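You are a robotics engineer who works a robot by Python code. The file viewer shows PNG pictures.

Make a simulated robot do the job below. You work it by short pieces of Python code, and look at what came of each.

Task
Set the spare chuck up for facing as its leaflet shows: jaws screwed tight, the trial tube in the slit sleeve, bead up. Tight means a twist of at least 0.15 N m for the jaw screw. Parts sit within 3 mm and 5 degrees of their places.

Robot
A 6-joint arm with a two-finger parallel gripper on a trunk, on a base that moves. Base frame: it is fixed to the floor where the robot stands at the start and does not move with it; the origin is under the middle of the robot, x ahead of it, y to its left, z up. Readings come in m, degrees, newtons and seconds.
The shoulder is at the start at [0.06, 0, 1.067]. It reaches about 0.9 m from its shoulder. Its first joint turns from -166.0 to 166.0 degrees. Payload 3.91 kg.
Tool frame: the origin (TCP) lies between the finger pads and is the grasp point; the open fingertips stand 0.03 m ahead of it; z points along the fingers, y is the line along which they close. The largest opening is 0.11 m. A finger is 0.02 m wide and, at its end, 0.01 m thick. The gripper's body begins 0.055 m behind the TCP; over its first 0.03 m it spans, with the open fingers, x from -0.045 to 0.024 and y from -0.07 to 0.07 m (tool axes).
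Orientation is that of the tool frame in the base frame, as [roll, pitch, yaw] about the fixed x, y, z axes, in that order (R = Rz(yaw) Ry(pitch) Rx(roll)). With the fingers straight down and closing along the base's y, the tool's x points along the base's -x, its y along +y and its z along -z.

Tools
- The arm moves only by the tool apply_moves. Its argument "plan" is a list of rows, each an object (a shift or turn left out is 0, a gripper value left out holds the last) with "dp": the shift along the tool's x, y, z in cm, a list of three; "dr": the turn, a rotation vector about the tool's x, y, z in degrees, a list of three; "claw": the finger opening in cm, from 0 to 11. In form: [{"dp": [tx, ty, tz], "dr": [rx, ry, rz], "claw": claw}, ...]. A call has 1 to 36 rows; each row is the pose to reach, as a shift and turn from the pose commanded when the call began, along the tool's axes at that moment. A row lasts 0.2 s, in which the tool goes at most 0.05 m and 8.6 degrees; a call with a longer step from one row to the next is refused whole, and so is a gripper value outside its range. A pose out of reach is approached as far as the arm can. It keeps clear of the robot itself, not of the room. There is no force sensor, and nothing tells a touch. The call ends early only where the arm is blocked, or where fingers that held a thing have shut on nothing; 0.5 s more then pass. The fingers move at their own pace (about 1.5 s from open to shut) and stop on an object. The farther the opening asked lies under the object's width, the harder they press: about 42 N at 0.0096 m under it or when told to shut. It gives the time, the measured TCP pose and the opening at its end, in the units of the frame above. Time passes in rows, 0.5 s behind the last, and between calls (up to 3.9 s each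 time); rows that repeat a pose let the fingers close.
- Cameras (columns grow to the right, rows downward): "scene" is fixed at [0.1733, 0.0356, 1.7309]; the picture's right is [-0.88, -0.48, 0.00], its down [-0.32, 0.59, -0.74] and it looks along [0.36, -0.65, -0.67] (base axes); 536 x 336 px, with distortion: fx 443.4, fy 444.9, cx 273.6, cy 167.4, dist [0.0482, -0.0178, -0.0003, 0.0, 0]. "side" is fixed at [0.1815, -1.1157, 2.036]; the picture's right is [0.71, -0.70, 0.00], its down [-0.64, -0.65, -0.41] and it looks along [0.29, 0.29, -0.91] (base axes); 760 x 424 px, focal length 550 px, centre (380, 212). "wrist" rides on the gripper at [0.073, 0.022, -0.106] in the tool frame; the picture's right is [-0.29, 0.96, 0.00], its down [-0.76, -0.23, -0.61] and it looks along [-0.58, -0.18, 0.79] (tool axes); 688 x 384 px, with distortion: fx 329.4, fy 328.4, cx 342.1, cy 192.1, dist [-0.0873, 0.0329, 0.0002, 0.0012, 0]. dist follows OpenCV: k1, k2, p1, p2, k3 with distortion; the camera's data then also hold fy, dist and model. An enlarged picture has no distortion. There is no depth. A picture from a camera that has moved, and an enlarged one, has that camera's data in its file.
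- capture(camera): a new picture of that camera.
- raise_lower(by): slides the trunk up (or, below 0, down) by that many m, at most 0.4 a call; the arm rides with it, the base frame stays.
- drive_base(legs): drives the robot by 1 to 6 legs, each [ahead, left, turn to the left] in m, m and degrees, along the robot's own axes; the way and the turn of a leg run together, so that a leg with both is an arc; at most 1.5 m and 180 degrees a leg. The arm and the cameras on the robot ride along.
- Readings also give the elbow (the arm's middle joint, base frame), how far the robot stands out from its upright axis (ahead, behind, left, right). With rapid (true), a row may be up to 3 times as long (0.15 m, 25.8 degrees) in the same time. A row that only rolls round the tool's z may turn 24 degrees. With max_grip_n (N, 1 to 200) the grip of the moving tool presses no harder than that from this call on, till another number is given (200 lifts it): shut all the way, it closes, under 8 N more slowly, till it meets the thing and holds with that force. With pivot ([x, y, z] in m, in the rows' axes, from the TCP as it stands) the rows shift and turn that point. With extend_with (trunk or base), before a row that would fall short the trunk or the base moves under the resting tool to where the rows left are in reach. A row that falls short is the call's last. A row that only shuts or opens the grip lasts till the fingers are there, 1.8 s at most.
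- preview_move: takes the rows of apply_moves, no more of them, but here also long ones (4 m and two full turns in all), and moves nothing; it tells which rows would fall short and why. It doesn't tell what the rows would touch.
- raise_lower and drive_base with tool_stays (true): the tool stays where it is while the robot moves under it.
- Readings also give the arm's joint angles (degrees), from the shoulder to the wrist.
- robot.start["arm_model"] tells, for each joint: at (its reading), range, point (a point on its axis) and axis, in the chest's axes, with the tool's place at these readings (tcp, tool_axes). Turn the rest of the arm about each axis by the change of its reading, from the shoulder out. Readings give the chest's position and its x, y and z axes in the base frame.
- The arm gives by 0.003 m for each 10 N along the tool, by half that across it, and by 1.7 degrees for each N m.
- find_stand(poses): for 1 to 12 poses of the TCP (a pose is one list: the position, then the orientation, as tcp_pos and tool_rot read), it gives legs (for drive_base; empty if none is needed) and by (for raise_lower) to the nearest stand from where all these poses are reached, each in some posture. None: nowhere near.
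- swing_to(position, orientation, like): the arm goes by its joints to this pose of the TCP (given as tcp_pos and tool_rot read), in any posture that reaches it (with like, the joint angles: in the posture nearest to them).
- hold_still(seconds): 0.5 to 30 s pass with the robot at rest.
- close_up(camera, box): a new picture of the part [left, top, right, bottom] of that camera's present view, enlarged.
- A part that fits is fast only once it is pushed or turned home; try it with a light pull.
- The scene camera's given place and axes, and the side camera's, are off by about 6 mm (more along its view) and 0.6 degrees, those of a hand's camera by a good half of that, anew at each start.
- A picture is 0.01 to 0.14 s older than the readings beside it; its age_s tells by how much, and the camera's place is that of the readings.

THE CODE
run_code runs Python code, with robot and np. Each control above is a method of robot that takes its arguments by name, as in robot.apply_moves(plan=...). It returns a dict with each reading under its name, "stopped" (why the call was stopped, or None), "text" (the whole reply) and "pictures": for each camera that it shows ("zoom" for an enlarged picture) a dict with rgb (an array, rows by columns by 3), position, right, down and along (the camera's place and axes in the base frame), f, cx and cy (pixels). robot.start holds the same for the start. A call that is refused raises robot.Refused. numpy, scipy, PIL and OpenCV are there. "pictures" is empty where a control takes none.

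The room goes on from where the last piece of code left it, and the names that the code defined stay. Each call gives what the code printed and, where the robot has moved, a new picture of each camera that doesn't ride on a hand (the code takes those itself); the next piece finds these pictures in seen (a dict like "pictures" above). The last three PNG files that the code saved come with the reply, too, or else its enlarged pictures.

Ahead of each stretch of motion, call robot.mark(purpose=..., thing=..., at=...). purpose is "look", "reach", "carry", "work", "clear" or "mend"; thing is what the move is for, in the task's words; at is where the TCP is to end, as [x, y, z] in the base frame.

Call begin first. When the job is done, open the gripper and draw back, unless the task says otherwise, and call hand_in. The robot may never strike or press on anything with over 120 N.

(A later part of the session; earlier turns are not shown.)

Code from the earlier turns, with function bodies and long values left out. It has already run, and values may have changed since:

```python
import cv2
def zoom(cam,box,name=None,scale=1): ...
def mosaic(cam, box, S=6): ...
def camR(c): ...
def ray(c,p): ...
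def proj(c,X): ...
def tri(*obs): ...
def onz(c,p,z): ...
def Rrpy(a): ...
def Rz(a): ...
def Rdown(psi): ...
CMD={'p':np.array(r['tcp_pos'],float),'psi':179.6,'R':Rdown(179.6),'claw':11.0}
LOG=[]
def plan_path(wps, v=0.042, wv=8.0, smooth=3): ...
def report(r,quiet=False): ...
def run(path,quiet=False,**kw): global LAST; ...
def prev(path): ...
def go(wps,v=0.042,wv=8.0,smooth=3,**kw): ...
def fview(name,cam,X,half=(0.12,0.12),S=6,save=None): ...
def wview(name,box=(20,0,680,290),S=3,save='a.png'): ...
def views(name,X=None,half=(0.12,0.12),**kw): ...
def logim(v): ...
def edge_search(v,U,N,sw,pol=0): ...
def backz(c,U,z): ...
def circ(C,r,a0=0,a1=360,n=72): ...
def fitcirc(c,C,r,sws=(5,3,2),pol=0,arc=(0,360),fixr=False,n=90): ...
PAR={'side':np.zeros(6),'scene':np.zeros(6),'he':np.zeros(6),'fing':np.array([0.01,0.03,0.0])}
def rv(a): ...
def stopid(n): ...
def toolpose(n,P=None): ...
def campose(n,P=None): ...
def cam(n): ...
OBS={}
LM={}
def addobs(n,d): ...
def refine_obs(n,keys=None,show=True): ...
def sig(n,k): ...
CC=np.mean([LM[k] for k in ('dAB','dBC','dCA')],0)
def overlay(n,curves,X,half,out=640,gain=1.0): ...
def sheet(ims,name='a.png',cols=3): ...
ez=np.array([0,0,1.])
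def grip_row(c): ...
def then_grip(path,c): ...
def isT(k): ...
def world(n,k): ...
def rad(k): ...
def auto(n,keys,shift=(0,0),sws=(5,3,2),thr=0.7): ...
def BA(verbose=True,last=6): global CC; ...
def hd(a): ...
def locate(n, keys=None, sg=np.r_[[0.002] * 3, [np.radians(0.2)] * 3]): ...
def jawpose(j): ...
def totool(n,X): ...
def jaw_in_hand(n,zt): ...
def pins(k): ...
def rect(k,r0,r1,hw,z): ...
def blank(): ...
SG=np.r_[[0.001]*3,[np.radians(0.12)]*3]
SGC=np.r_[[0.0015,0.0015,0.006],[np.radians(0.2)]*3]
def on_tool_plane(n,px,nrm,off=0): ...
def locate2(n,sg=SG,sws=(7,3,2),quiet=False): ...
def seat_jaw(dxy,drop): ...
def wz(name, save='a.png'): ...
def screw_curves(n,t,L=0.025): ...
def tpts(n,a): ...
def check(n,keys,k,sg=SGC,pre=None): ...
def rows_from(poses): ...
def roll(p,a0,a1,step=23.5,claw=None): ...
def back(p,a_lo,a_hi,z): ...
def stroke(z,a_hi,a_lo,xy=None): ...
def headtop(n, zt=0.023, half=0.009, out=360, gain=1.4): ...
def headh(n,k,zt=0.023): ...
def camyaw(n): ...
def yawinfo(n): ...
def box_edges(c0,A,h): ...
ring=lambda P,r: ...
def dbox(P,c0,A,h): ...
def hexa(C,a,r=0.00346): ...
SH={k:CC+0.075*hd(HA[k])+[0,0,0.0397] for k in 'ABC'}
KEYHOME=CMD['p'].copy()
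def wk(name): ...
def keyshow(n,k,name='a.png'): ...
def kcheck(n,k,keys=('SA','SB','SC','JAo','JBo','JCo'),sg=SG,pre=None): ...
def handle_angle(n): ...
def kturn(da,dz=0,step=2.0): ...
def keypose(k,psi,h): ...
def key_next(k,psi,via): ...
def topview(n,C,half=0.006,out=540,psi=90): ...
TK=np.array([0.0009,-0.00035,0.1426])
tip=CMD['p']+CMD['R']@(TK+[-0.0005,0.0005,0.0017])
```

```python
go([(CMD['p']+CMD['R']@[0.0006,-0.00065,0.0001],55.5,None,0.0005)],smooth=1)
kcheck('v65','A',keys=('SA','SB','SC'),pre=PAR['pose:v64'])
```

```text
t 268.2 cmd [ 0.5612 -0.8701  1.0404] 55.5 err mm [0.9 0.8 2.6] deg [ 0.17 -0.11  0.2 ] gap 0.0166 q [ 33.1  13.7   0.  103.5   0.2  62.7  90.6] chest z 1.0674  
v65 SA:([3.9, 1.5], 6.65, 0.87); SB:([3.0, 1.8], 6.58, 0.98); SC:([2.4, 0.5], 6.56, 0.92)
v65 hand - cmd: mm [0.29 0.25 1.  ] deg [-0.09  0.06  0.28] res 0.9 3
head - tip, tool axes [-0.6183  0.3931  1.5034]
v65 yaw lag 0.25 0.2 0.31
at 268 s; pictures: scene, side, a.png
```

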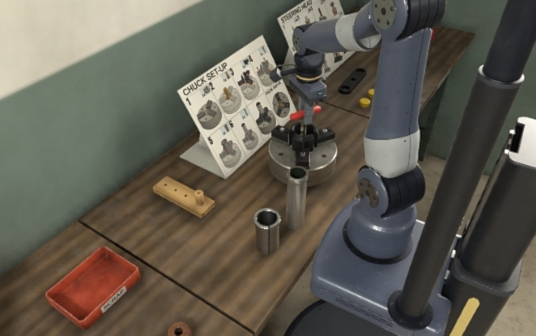

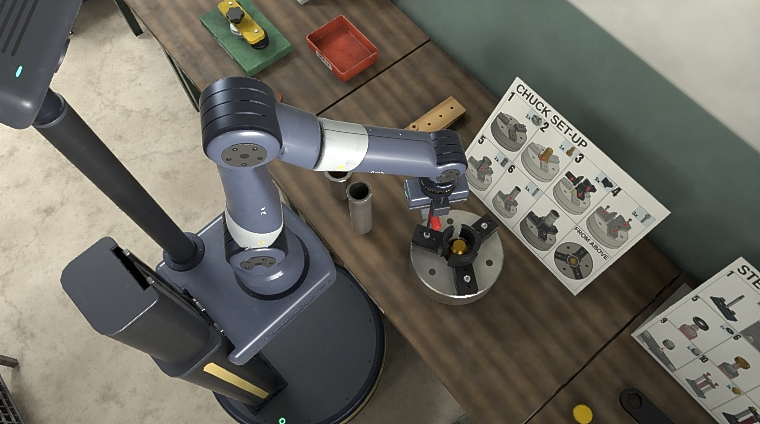

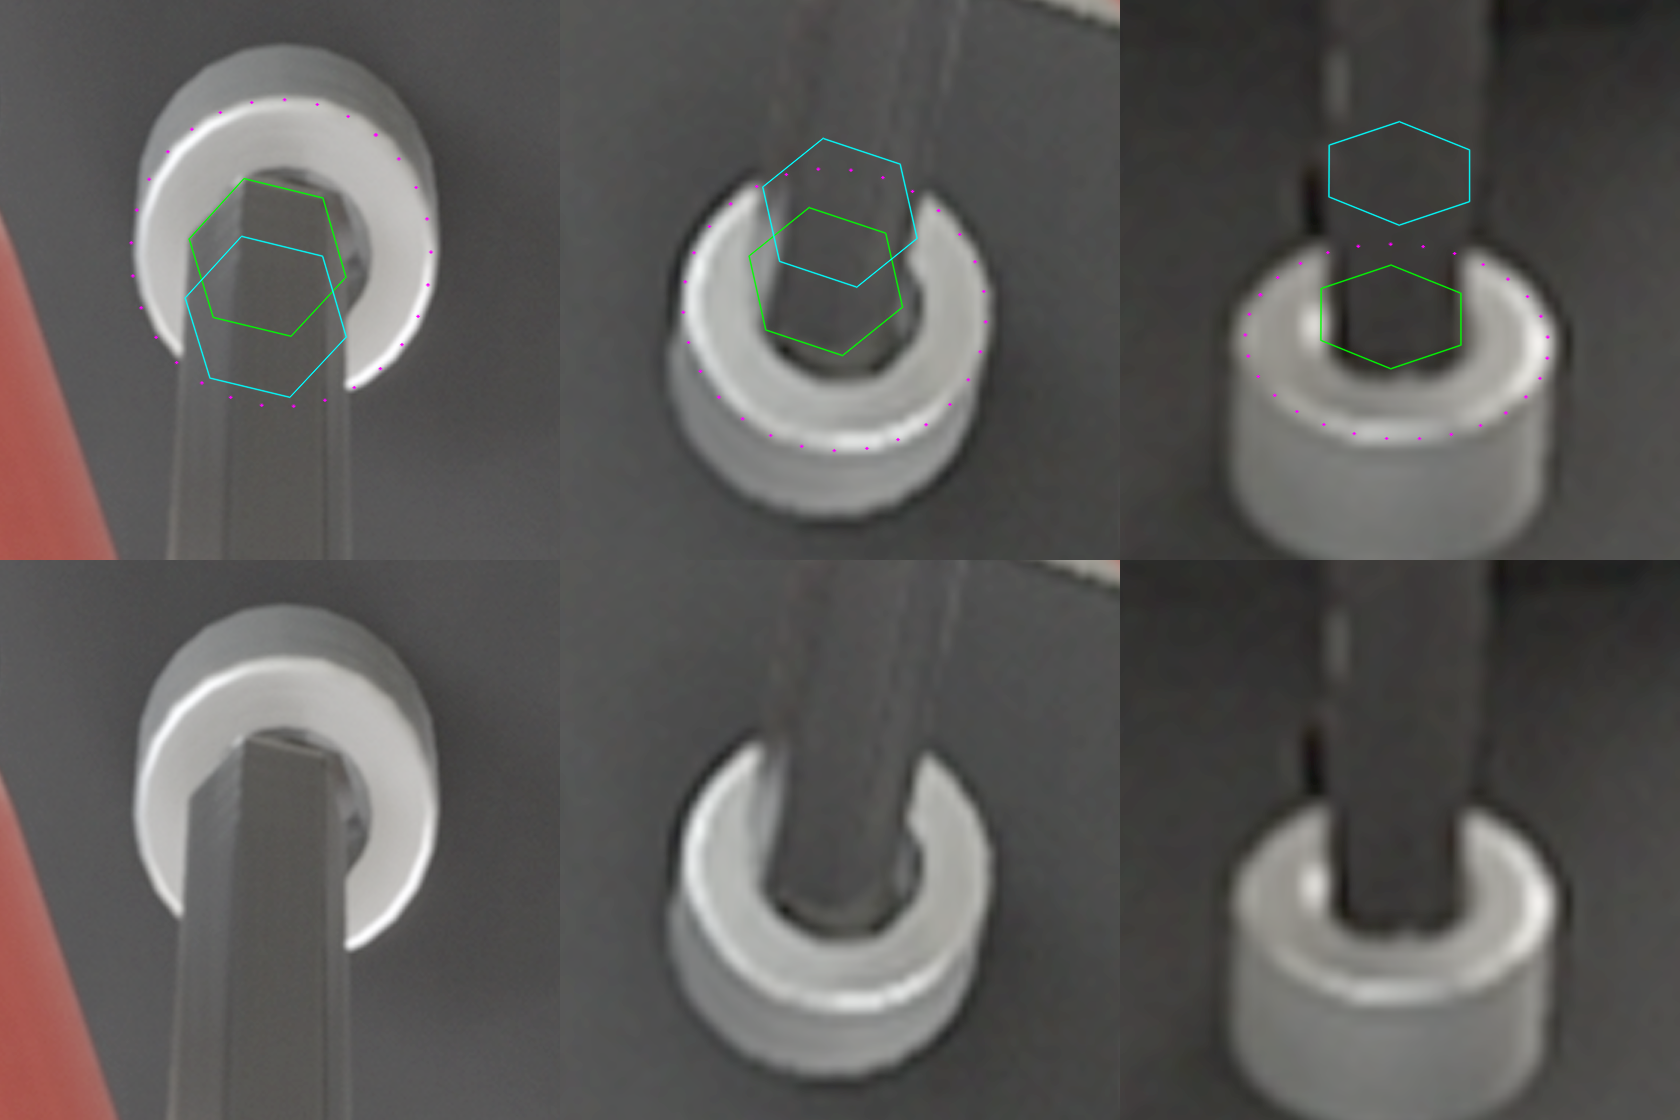

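```python
robot.mark(purpose='work',thing='left jaw screw',at=(CMD['p']-[0,0,0.006]).tolist())
p0=CMD['p']+CMD['R']@[-0.0002,0.00025,0]
go([(p0-[0,0,0.0008],55.5,None,0.001),(p0-[0,0,0.0056],55.5,None,0.0016)],smooth=1)
kcheck('v66','A',keys=('SA','SB','SC'),sg=SGC,pre=PAR['pose:v65'])
depth=-(totool('v66',SH['A'])-TK)[2]
if depth>0.003:
    run(kturn(-9,0.0004)); kcheck('v67','A',keys=('SA','SB','SC'),sg=np.r_[SGC[:5],0.03],pre=PAR['pose:v66']+[0,0,0,0,0,0.012]); print(handle_angle('v67'))
```

```text
t 269.4 cmd [ 0.5613 -0.8704  1.0348] 55.5 err mm [0.2 1.3 1.7] deg [-0.31 -0.27  0.4 ] gap 0.0166 q [ 33.   14.1   0.  104.1  -0.1  61.4  90.9] chest z 1.0675  
v66 SA:([-1.1, -1.4], 6.63, 0.88); SB:([-3.0, -1.9], 6.55, 0.98); SC:([-1.9, -2.9], 6.51, 0.91)
v66 hand - cmd: mm [0.46 0.45 1.75] deg [-0.3   0.1   0.24] res 1.0 3
head - tip, tool axes [-0.2353 -0.0908 -3.3481]
v66 yaw lag 0.29 0.4 0.25
t 270.7 cmd [ 0.5612 -0.8704  1.0344] 46.5 err mm [0.7 1.  2.1] deg [-0.21 -0.08  1.2 ] gap 0.0166 q [ 32.9  14.3   0.  103.8  -0.2  61.8  99.1] chest z 1.0674  
v67 SA:([1.0, -1.0], 6.65, 0.86); SB:none REJ; SC:([-0.7, 0.4], 6.59, 0.89)
v67 hand - cmd: mm [ 0.19 -0.01  2.86] deg [-0.01 -0.01  1.09] res 0.0 2
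head - tip, tool axes [-0.41    0.1387 -2.6403]
v67 yaw lag 1.07 1.2 1.19
(-0.14, -0.22)
at 271 s; pictures: scene, side, a.png
```

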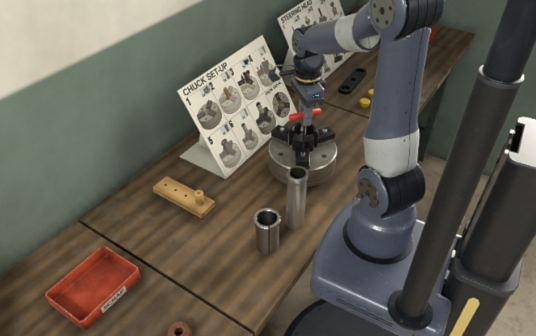

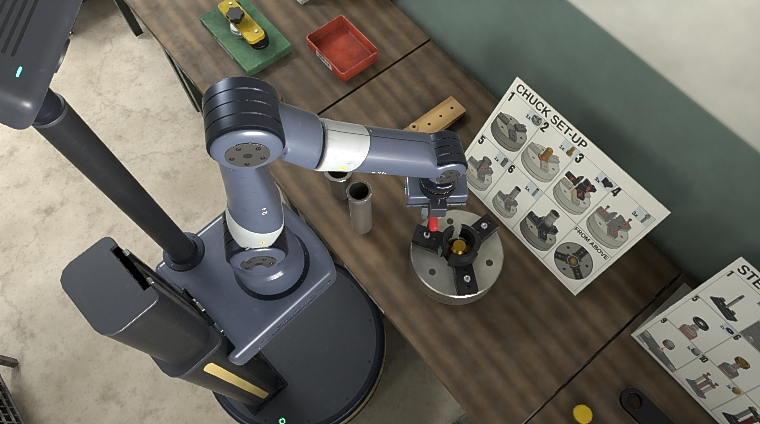

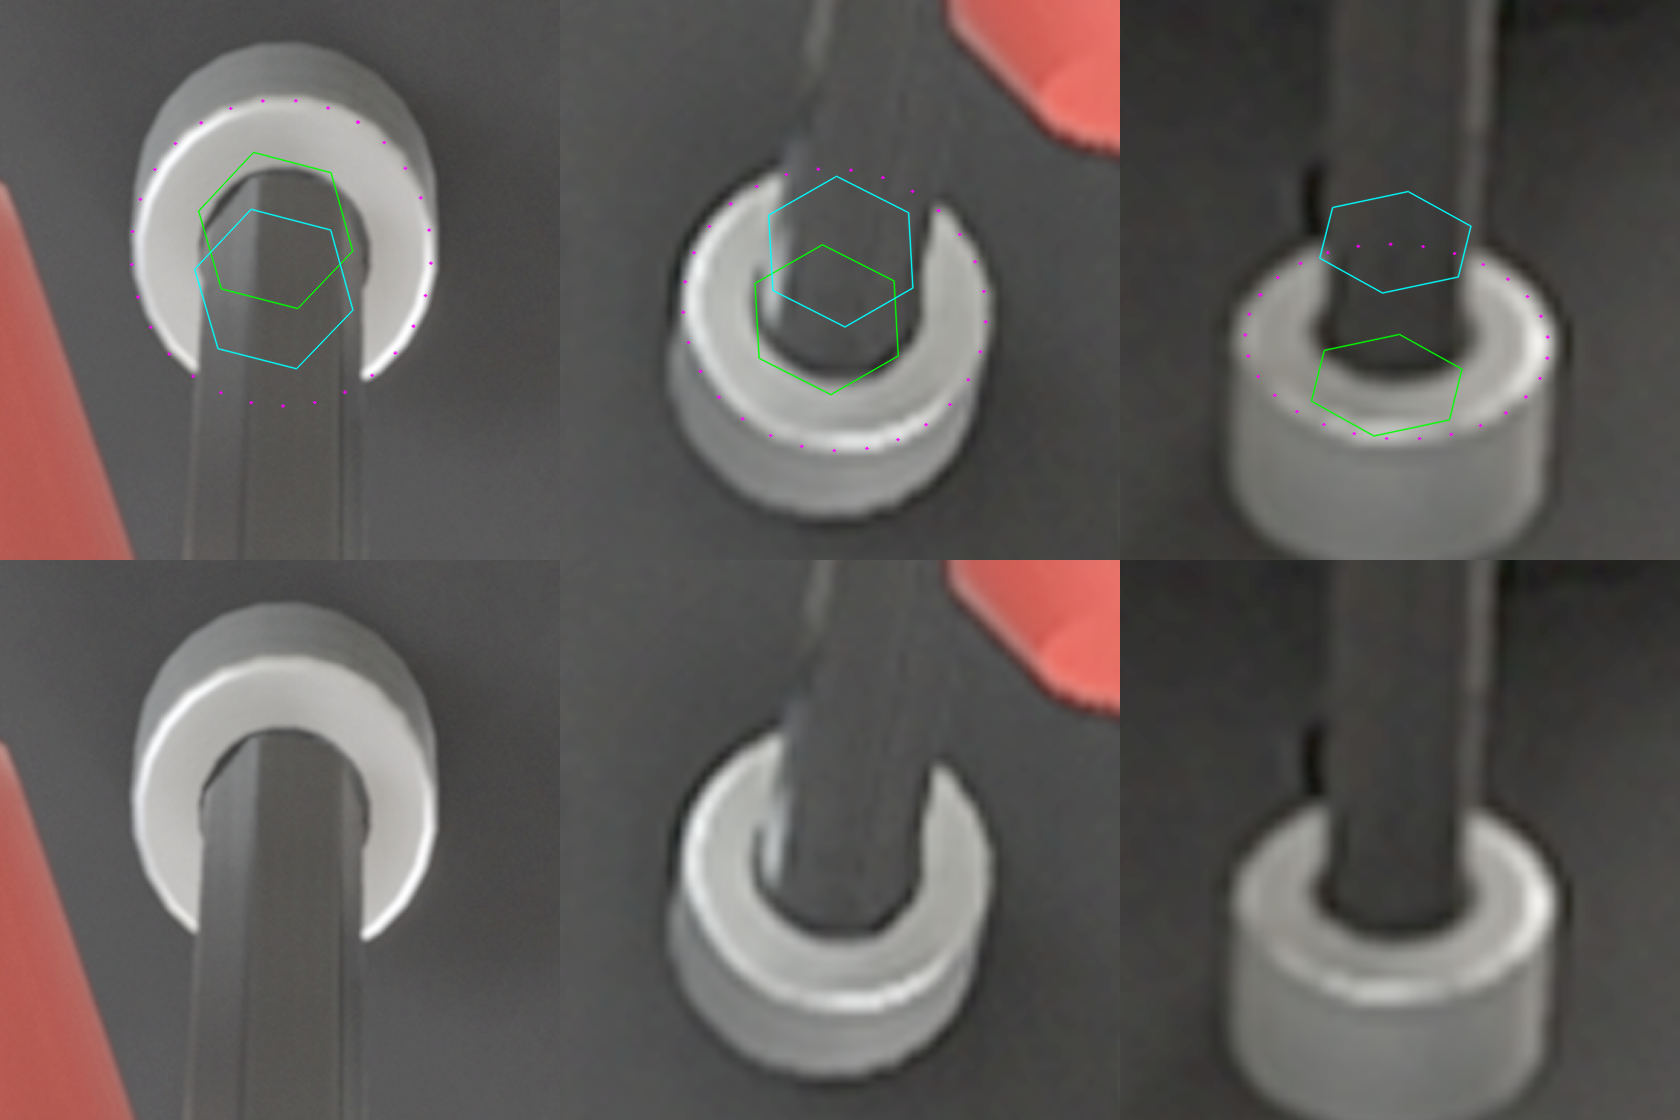

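```python
for key in [kk for kk in OBS if kk[0] in [f'v{i}' for i in range(53,68)]]: del OBS[key]
un=kturn(2.2,step=2.2); save=dict(CMD); CMD.update(p=un[-1][0],psi=un[-1][1]); p,a=CMD['p'],CMD['psi']
T=LM['post']+[0,0,0.004]-Rdown(84.5)@TK
pth=plan_path([(p+[0,0,0.008],a,None,0.004),(p+[0,0,0.03],a+1,None,0.015),([*T[:2],1.035],84.5,None),(T+[0,0,0.008],84.5,None,0.018),(T,84.5,None,0.005)],smooth=2); CMD.update(save)
robot.mark(purpose='carry',thing='hex key',at=KEYHOME.tolist())
run(un+pth)
def pcheck(n,sg=SG,pre=None):
    wview(n,save=None); wk(n+'_k')
    for cm in ('side','scene'): fview(n+'_'+cm,cm,LM['post'],half=(0.04,0.04))
    PAR['pose:'+n]=np.zeros(6) if pre is None else np.array(pre,float)
    auto(n,['r1','r2','r3','post'],sws=(10,4,2),thr=0.6); locate(n,sg=sg); SH['P']=LM['post']
    print('post - tip, tool axes',(totool(n,SH['P'])-TK)*1000); keyshow(n,'P')
pcheck('v68')
```

```text
t 274.7 cmd [ 0.7683 -0.6362  0.9908] 84.5 err mm [1.5 2.2 1.7] deg [-0.19  0.12 -0.1 ] gap 0.0166 q [ -5.7  38.9   0.   76.6  -0.1  64.6 101. ] chest z 1.0663  
v68 r1:([2.1, 1.1], 4.09, 1.0); r2:([2.5, 0.4], 4.1, 1.0); r3:none REJ; post:([-1.8, 2.2], 4.39, 0.72) REJ
v68 hand - cmd: mm [-0.36  0.3  -0.72] deg [ 0.01  0.01 -0.1 ] res 0.7 2
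post - tip, tool axes [-0.2947  0.4205  3.2849]
at 275 s; pictures: scene, side, a.png
```

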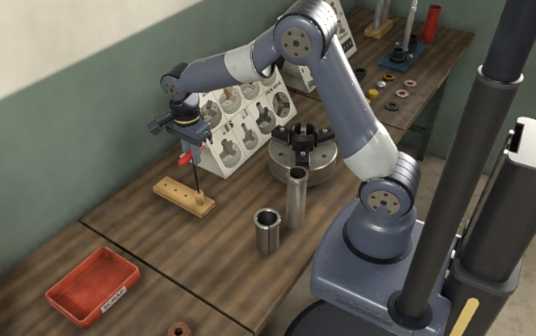

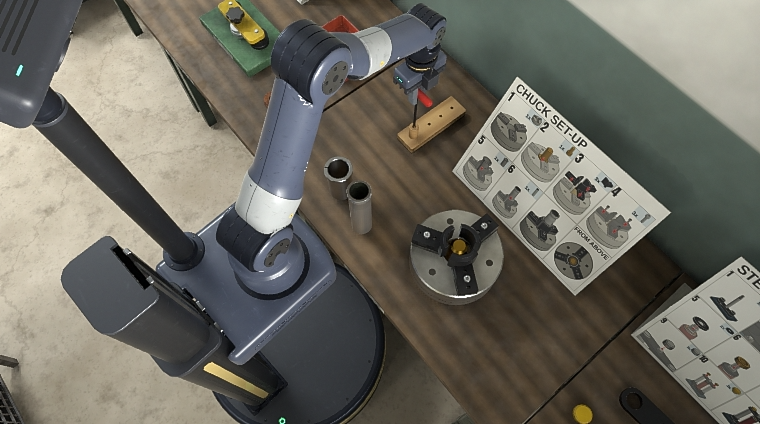

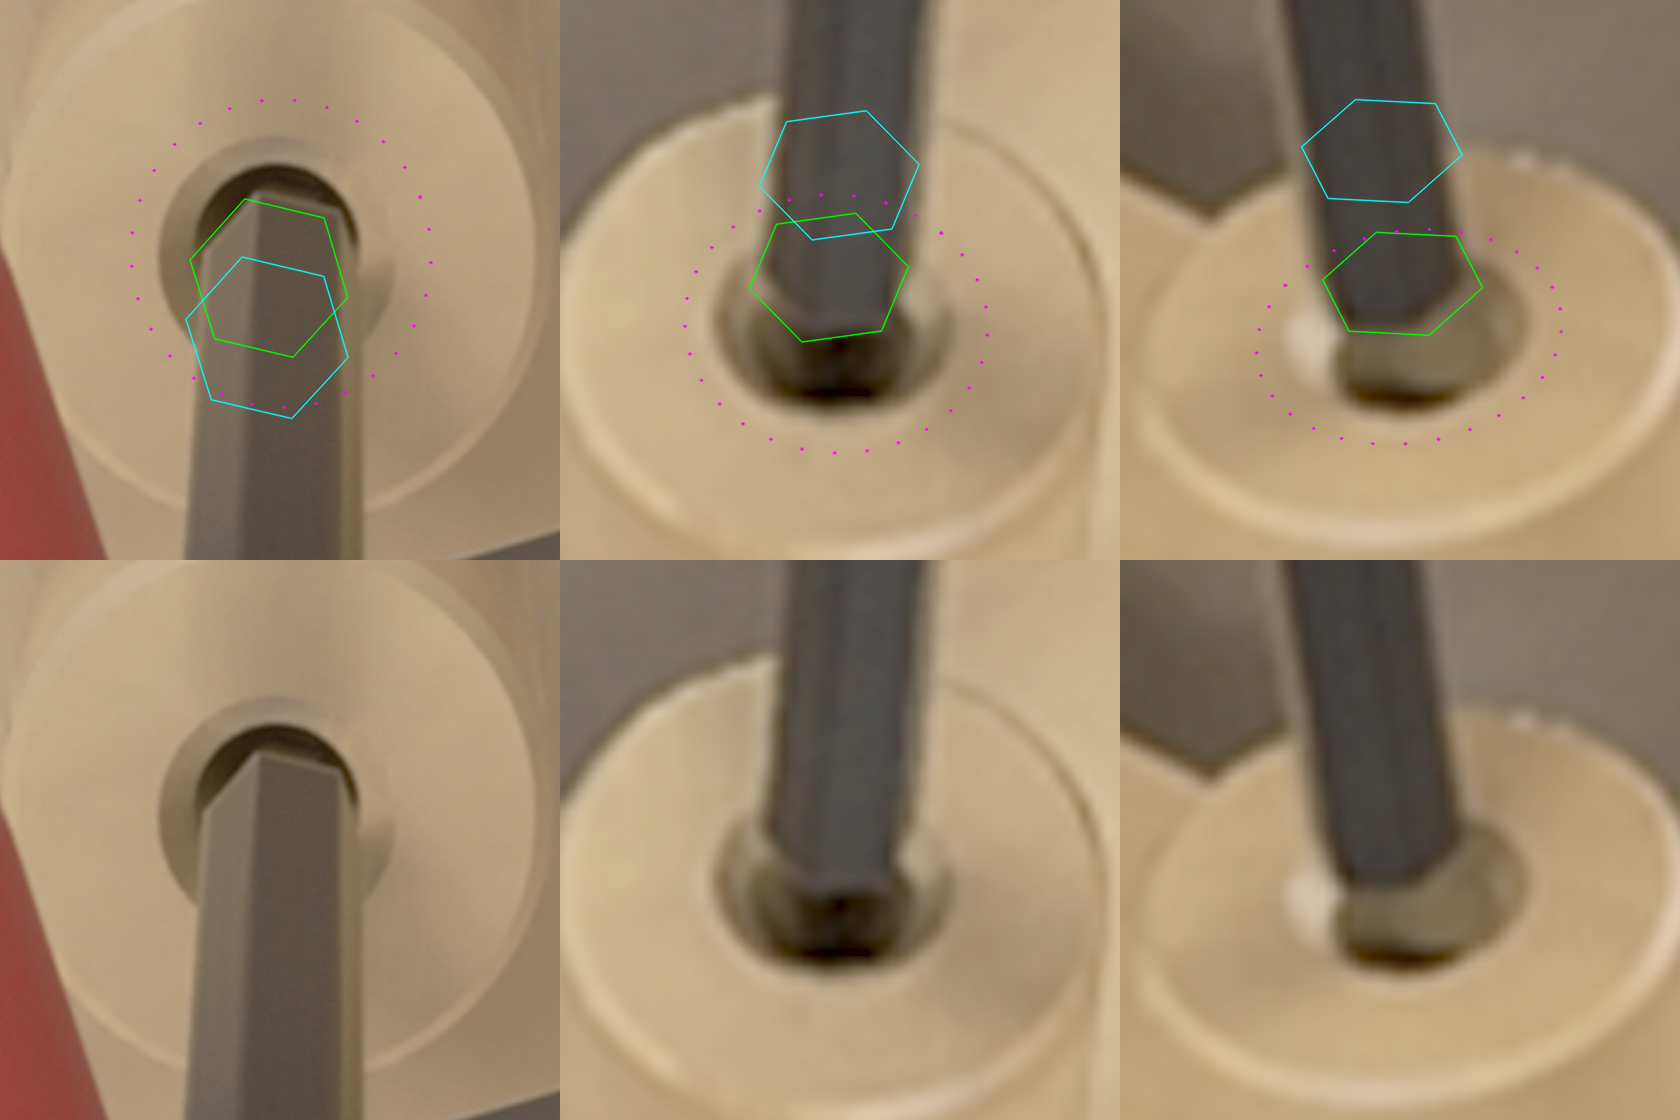

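```python
p0=CMD['p']+CMD['R']@[-0.0002,0,0]
go([(p0-[0,0,0.011],84.5,None,0.004)],smooth=1)
if LOG[-1]['e'][2]<0.004:
    go([([*p0[:2],KEYHOME[2]+0.006],84.5,None,0.01),([*p0[:2],KEYHOME[2]-0.0005],84.5,None,0.004)],smooth=1)
wview('v69'); auto('v69',['r1','r2','r3'],sws=(10,4,2)); locate('v69',sg=SGC); print(totool('v69',LM['post'])*1000)
# sleeve and tube geometry
fview('t_side','side',[0.52,-0.66,0.88],half=(0.13,0.14));fview('t_scene','scene',[0.52,-0.66,0.88],half=(0.13,0.17))
P=LM['sleeve']; Q=LM['tube']; print(P,Q)
cs=[circ(P,0.0255,n=40),circ(P-0.001*ez,0.033,n=40),circ(P-0.008*ez,0.033,n=40),circ([*P[:2],0.7815],0.029,n=40)]
ct=[circ(Q,0.0208,n=40),circ(Q-0.006*ez,0.0265,n=40),circ(Q-0.04*ez,0.024,n=40),circ([*Q[:2],0.7815],0.024,n=40)]
sheet([overlay(n,cs,P-0.04*ez,0.075,gain=1.3) for n in ('v3','side0','scene0')]+[overlay('scene0',ct,Q-0.02*ez,0.045,gain=1.3)]+[overlay(n,ct,Q-0.09*ez,0.09,gain=1.3) for n in ('side0','scene0')],'b.png')
```

```text
t 276.5 cmd [ 0.7683 -0.6364  0.9798] 84.5 err mm [0.  0.9 0.8] deg [ 0.11  0.09 -0.1 ] gap 0.0166 q [ -5.4  39.6   0.   77.5   0.1  62.9 100.6] chest z 1.0663  
t 278.4 cmd [ 0.7683 -0.6364  0.9265] 84.5 err mm [1.8 0.8 1.4] deg [-0.19  0.12 -0.1 ] gap 0.0166 q [ -5.5  44.5   0.   79.7  -0.1  55.9 100.8] chest z 1.0663  
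v69 r1:([3.1, -4.3], 4.13, 1.0); r2:([3.2, -6.2], 4.14, 1.0); r3:([4.0, -8.2], 4.14, 0.86)
v69 hand - cmd: mm [-0.89 -0.12  0.21] deg [-0.01 -0.03 -0.43] res 0.4 3
[ 1.3236  0.4699 82.5403]
[ 0.5362 -0.61    0.8879] [ 0.5063 -0.7152  0.9688]
at 278 s; pictures: scene, side, a.png, b.png
```

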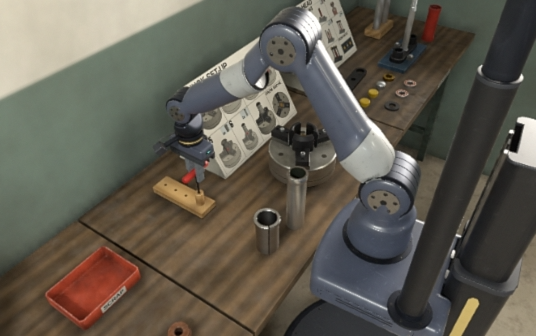

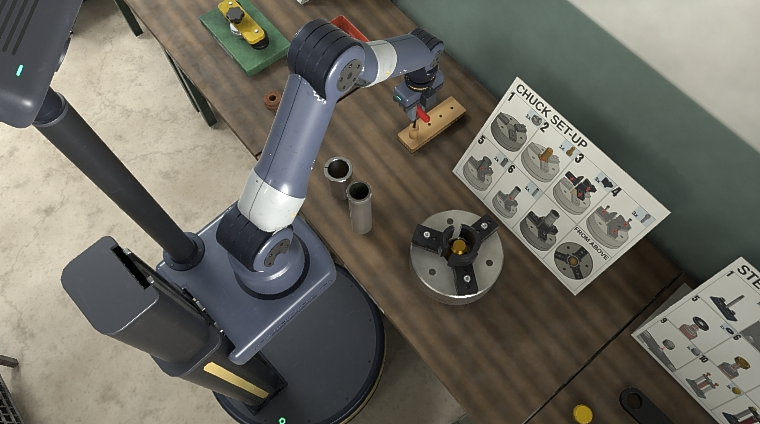

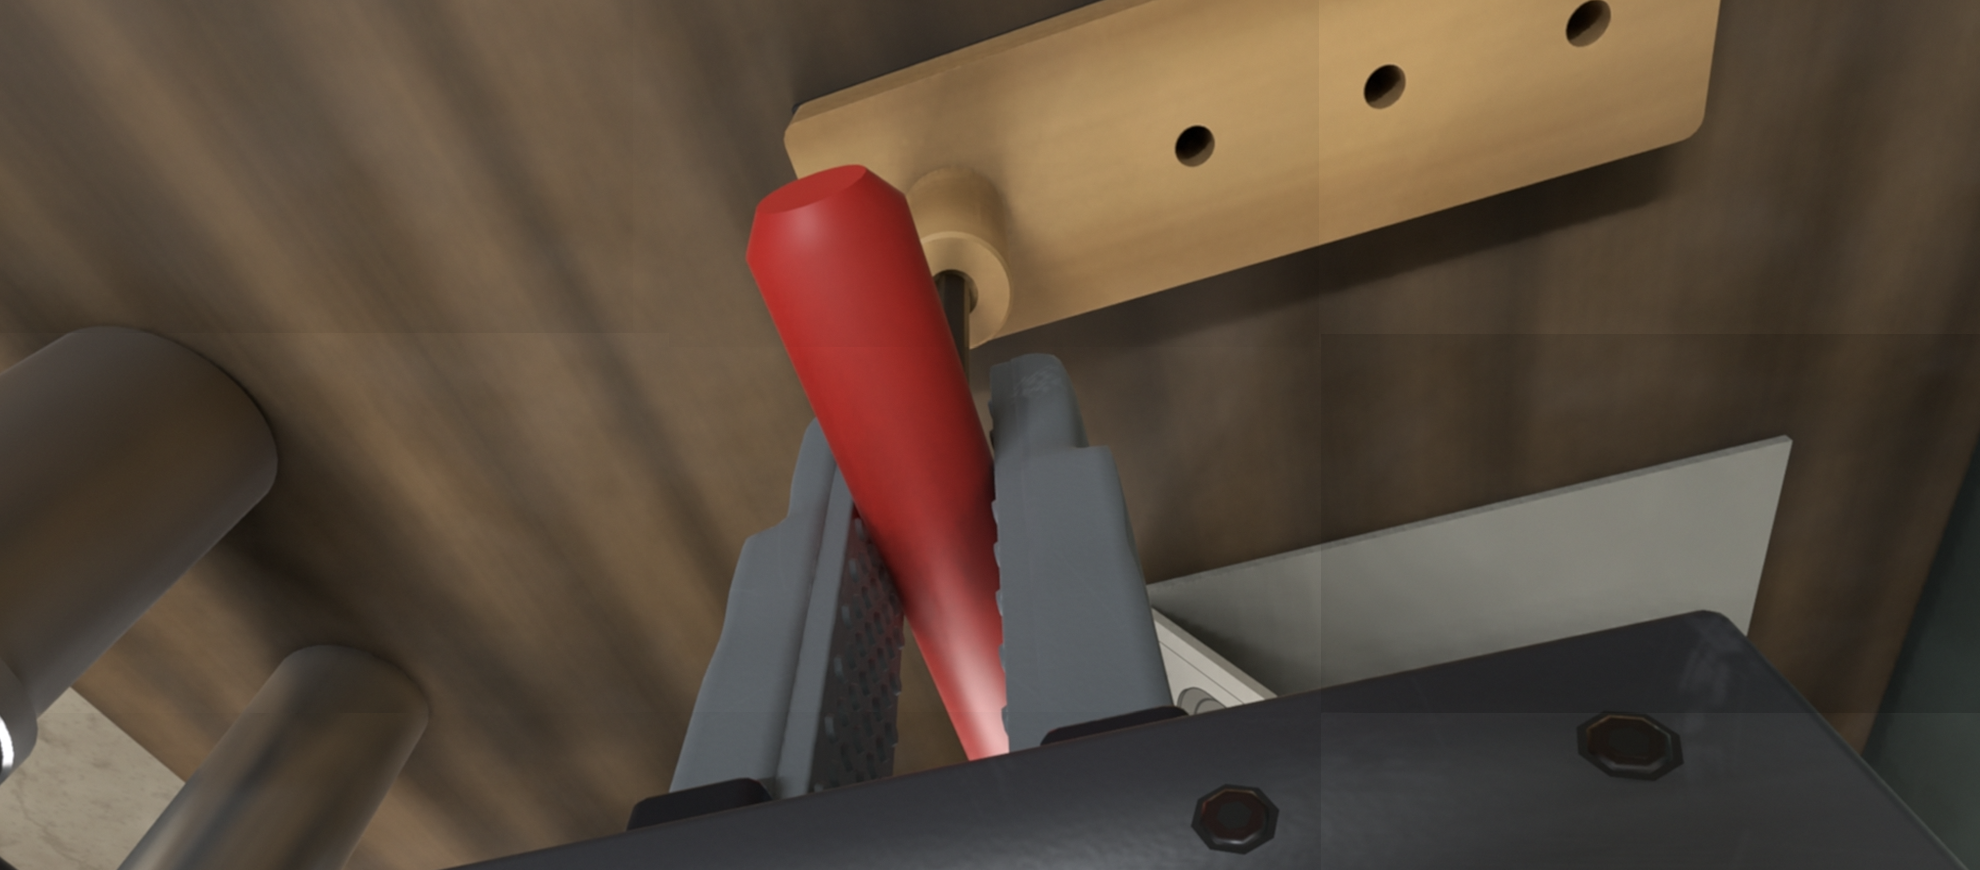

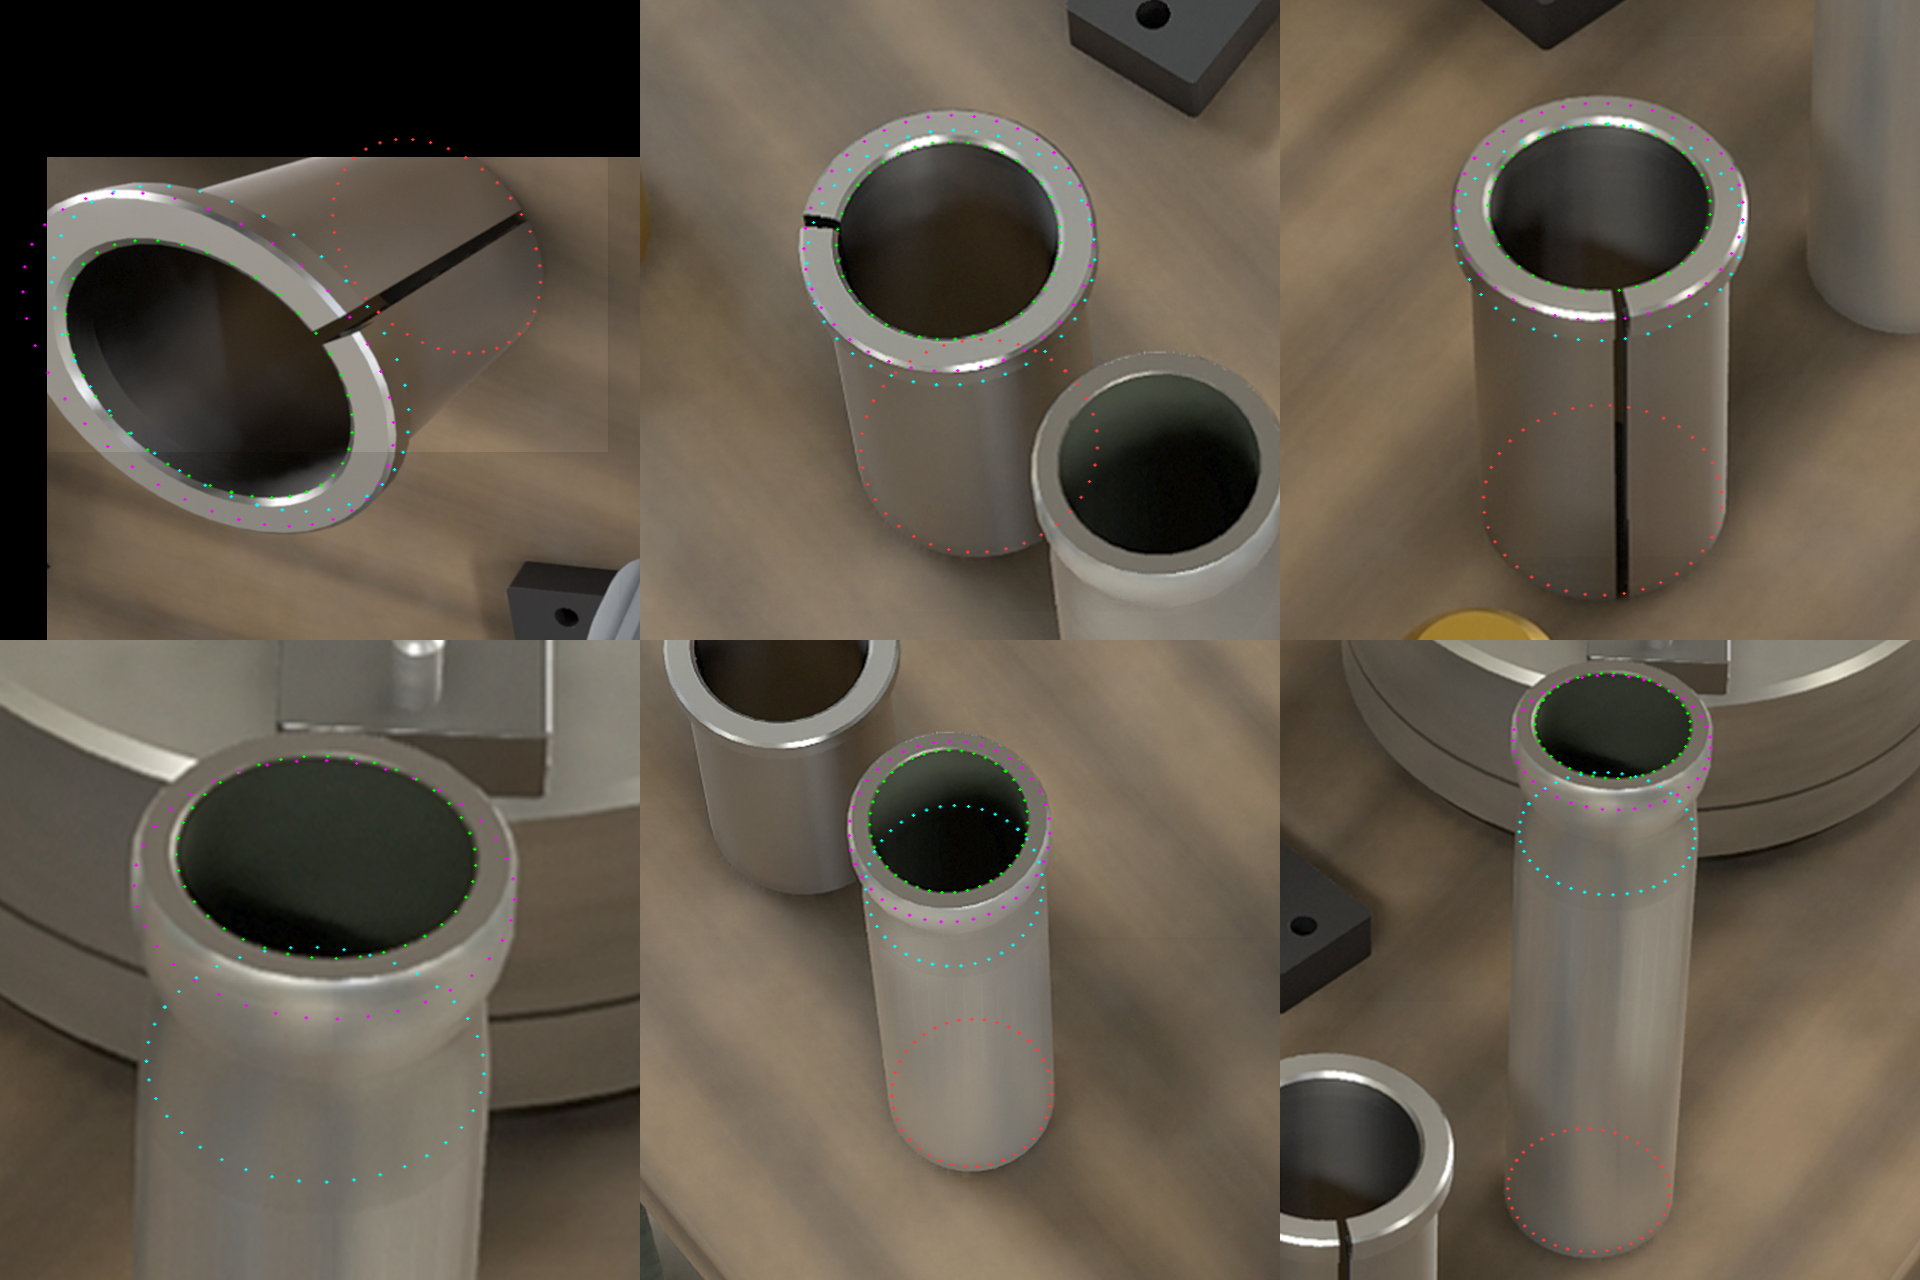

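```python
P=LM['sleeve']
def head_of(X,C): d=X-C; return np.degrees(np.arctan2(d[1],d[0]))%360,np.hypot(*d[:2])
for n,pxs in (('v3',[(299,197),(312,210),(333,177),(345,201)]),('v4',[(61,479),(80,498)]),('side0',[(338,494)]),('scene0',[(774,700)])):
    print(n,[np.round(head_of(onz(cam(n),px,P[2]),P),4) for px in pxs])
p=CMD['p'].copy()
robot.mark(purpose='clear',thing='hex key',at=[*p[:2],0.985])
run(grip_row(3.2))
g=P+[0,0,0.0228]
robot.mark(purpose='reach',thing='slit sleeve',at=g.tolist())
go([([*p[:2],0.955],84.5,None,0.02),([*p[:2],0.995],85,None,0.03),([*g[:2],0.99],105,8.4),(g+[0,0,0.012],105,None,0.022),(g,105,None,0.007)],smooth=2)
views('v70',X=P)
```

```text
v3 [array([130.2112,   0.025 ]), array([124.5755,   0.0256]), array([130.9074,   0.0328]), array([124.0286,   0.0319])]
v4 [array([129.9837,   0.0245]), array([123.3349,   0.0244])]
side0 [array([126.4714,   0.0287])]
scene0 [array([129.3991,   0.0293])]
t 278.9 cmd [ 0.7683 -0.6364  0.9265] 84.5 err mm [1.7 0.8 1.2] deg [-0.18  0.22 -0.1 ] gap 0.0316 q [ -5.6  44.5   0.   79.7  -0.2  55.9 100.9] chest z 1.0663  
t 283.3 cmd [ 0.5362 -0.61    0.9107] 105.0 err mm [ 1.2 -0.   1.1] deg [-0.04 -0.22  0.  ] gap 0.0839 q [-15.5  22.3   0.  124.4  -0.1  33.   90.1] chest z 1.0662
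at 283 s; pictures: scene, side, a.png, b.png
```

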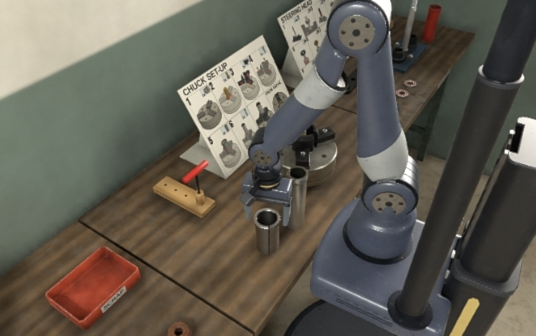

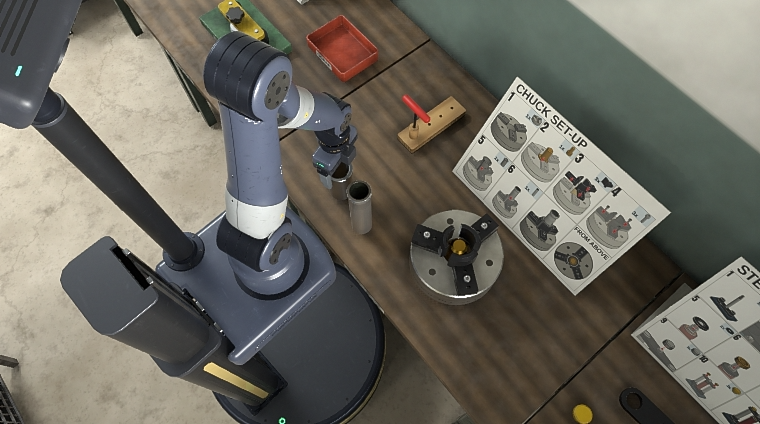

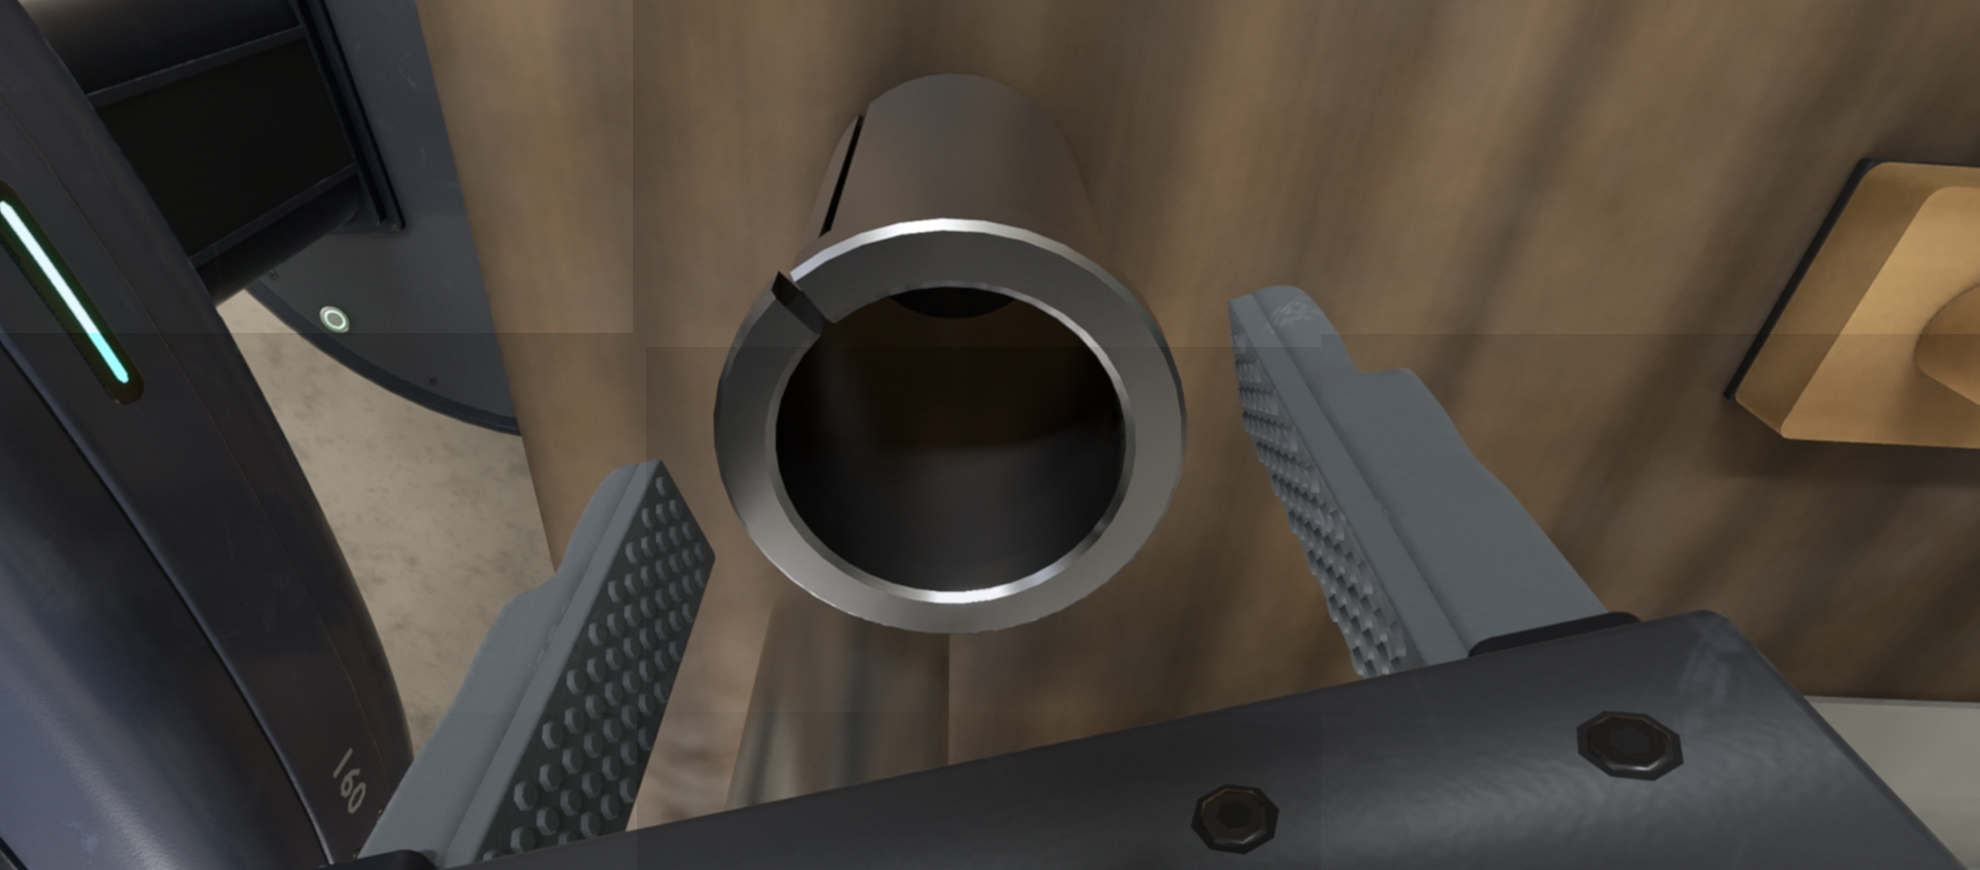

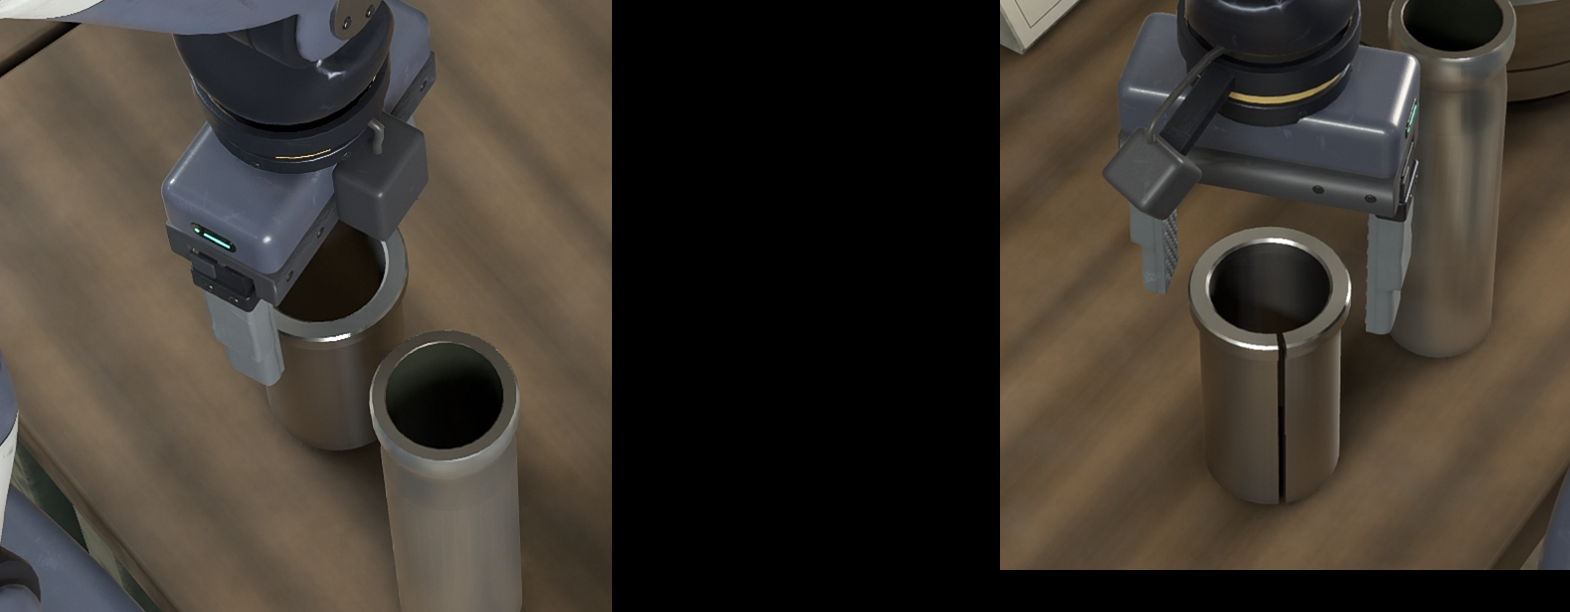

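```python
for n in ('side0','scene0','v3','v70'):
    for r0 in (0.0267,0.033):
        f=fitcirc(cam(n),P,r0,sws=(2,1.5,1.5) if n[0]=='s' else (5,3,2),n=180); print(n,np.round((f['C']-P)*1000,2),round(f['r']*1000,2),round(f['inl'],2))
g_=0.042
fing=[tpts('v70',[[0.01,sy*g_,0.03],[0.01,sy*(g_+0.01),0.03],[-0.01,sy*(g_+0.01),0.03],[-0.01,sy*g_,0.03],[0.01,sy*g_,0.03]]) for sy in (1,-1)]
cs=[circ(P,0.0262,n=60),circ(P,0.033,n=60),circ([*P[:2],0.7805],0.030,n=60),circ(P-0.008*ez,0.034,n=60)]
sheet([overlay(n,fing+cs,P-0.02*ez,0.06,out=660,gain=1.3) for n in ('v70','v70_side','v70_scene')])
```

```text
side0 [0.53 0.81 0.  ] 26.35 0.96
side0 [-0.28  0.06  0.  ] 33.66 0.89
scene0 [ 0.75 -1.2   0.  ] 26.42 0.95
scene0 [ 0.11 -0.15  0.  ] 33.93 0.9
v3 [ 1.28 -1.03  0.  ] 26.71 0.92
v3 [ 0.58 -0.31  0.  ] 34.1 0.67
v70 [0.35 0.18 0.  ] 26.24 0.57
v70 [0.34 0.59 0.  ] 33.09 0.81
at 283 s; pictures: a.png
```

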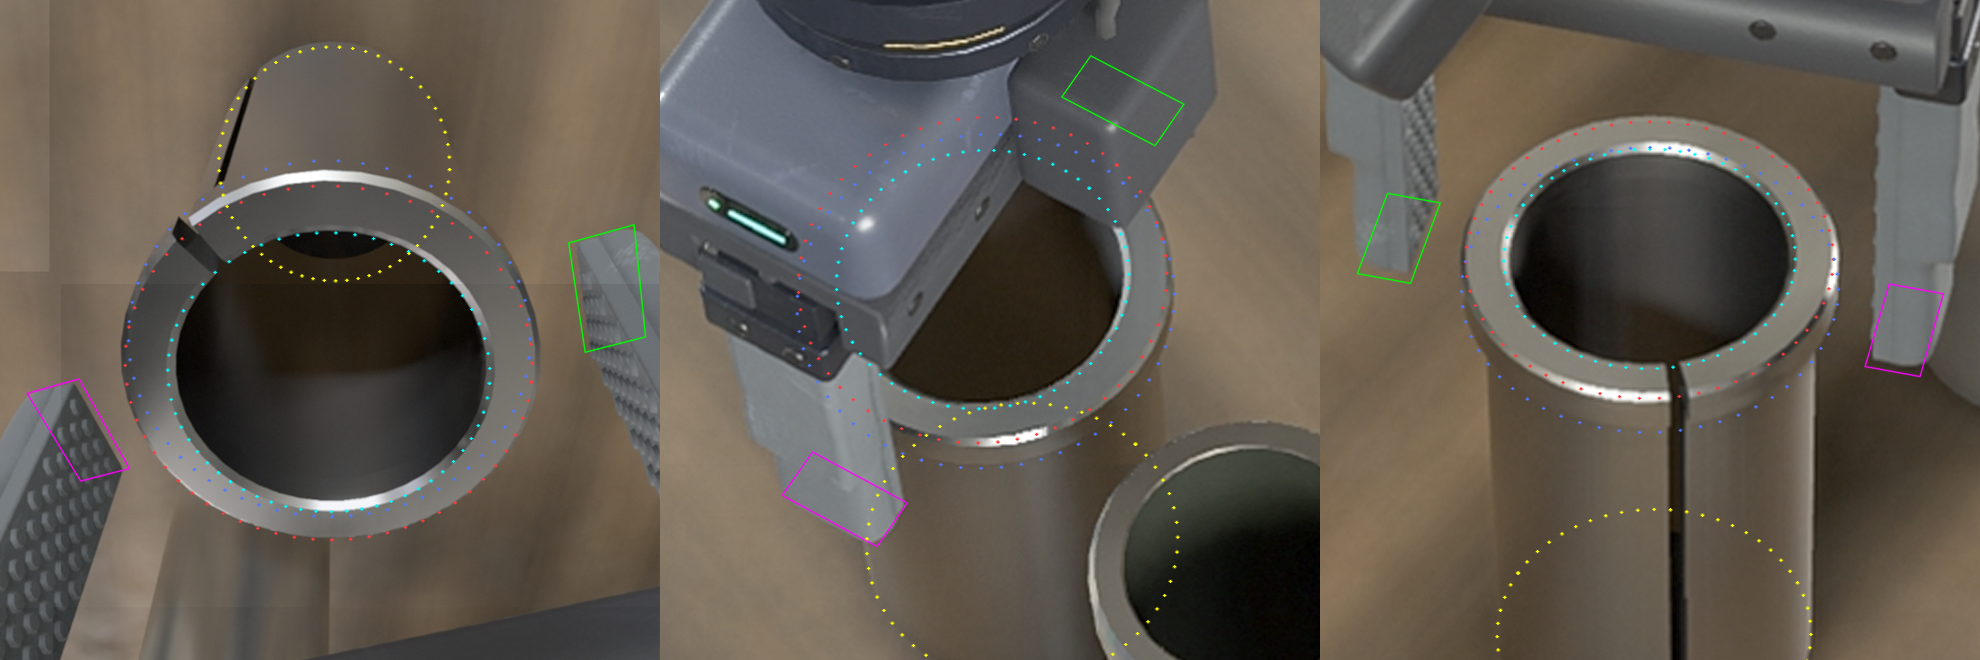

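```python
run(grip_row(5.6)); wview('v71',save=None)
p=CMD['p'].copy(); PS=152.6
robot.mark(purpose='carry',thing='slit sleeve',at=[CC[0],CC[1],0.962])
go([(p+[0,0,0.015],105,None,0.012),([*p[:2],1.0],106,None,0.03),([0.61,-0.70,1.10],125,None,0.035),([CC[0],CC[1],1.105],PS,None,0.035),([CC[0],CC[1],1.078],PS,None,0.014),([CC[0],CC[1],1.070],PS,None,0.005)],smooth=3)
views('v72',X=CC+[0,0,0.11],half=(0.13,0.15))
```

```text
t 284.1 cmd [ 0.5362 -0.61    0.9107] 105.0 err mm [0.9 0.8 2.5] deg [-0.07 -0.12  0.  ] gap 0.0676 q [-15.5  22.3   0.  124.3  -0.1  33.3  90.2] chest z 1.0662  
t 289.4 cmd [ 0.5931 -0.938   1.07  ] 152.6 err mm [1.5 0.2 0.1] deg [ 0.09  0.18 -0.1 ] gap 0.0676 q [ 38.6  21.1   0.   88.5   0.1  70.5 -11.6] chest z 1.067
at 289 s; pictures: scene, side, a.png, b.png
```

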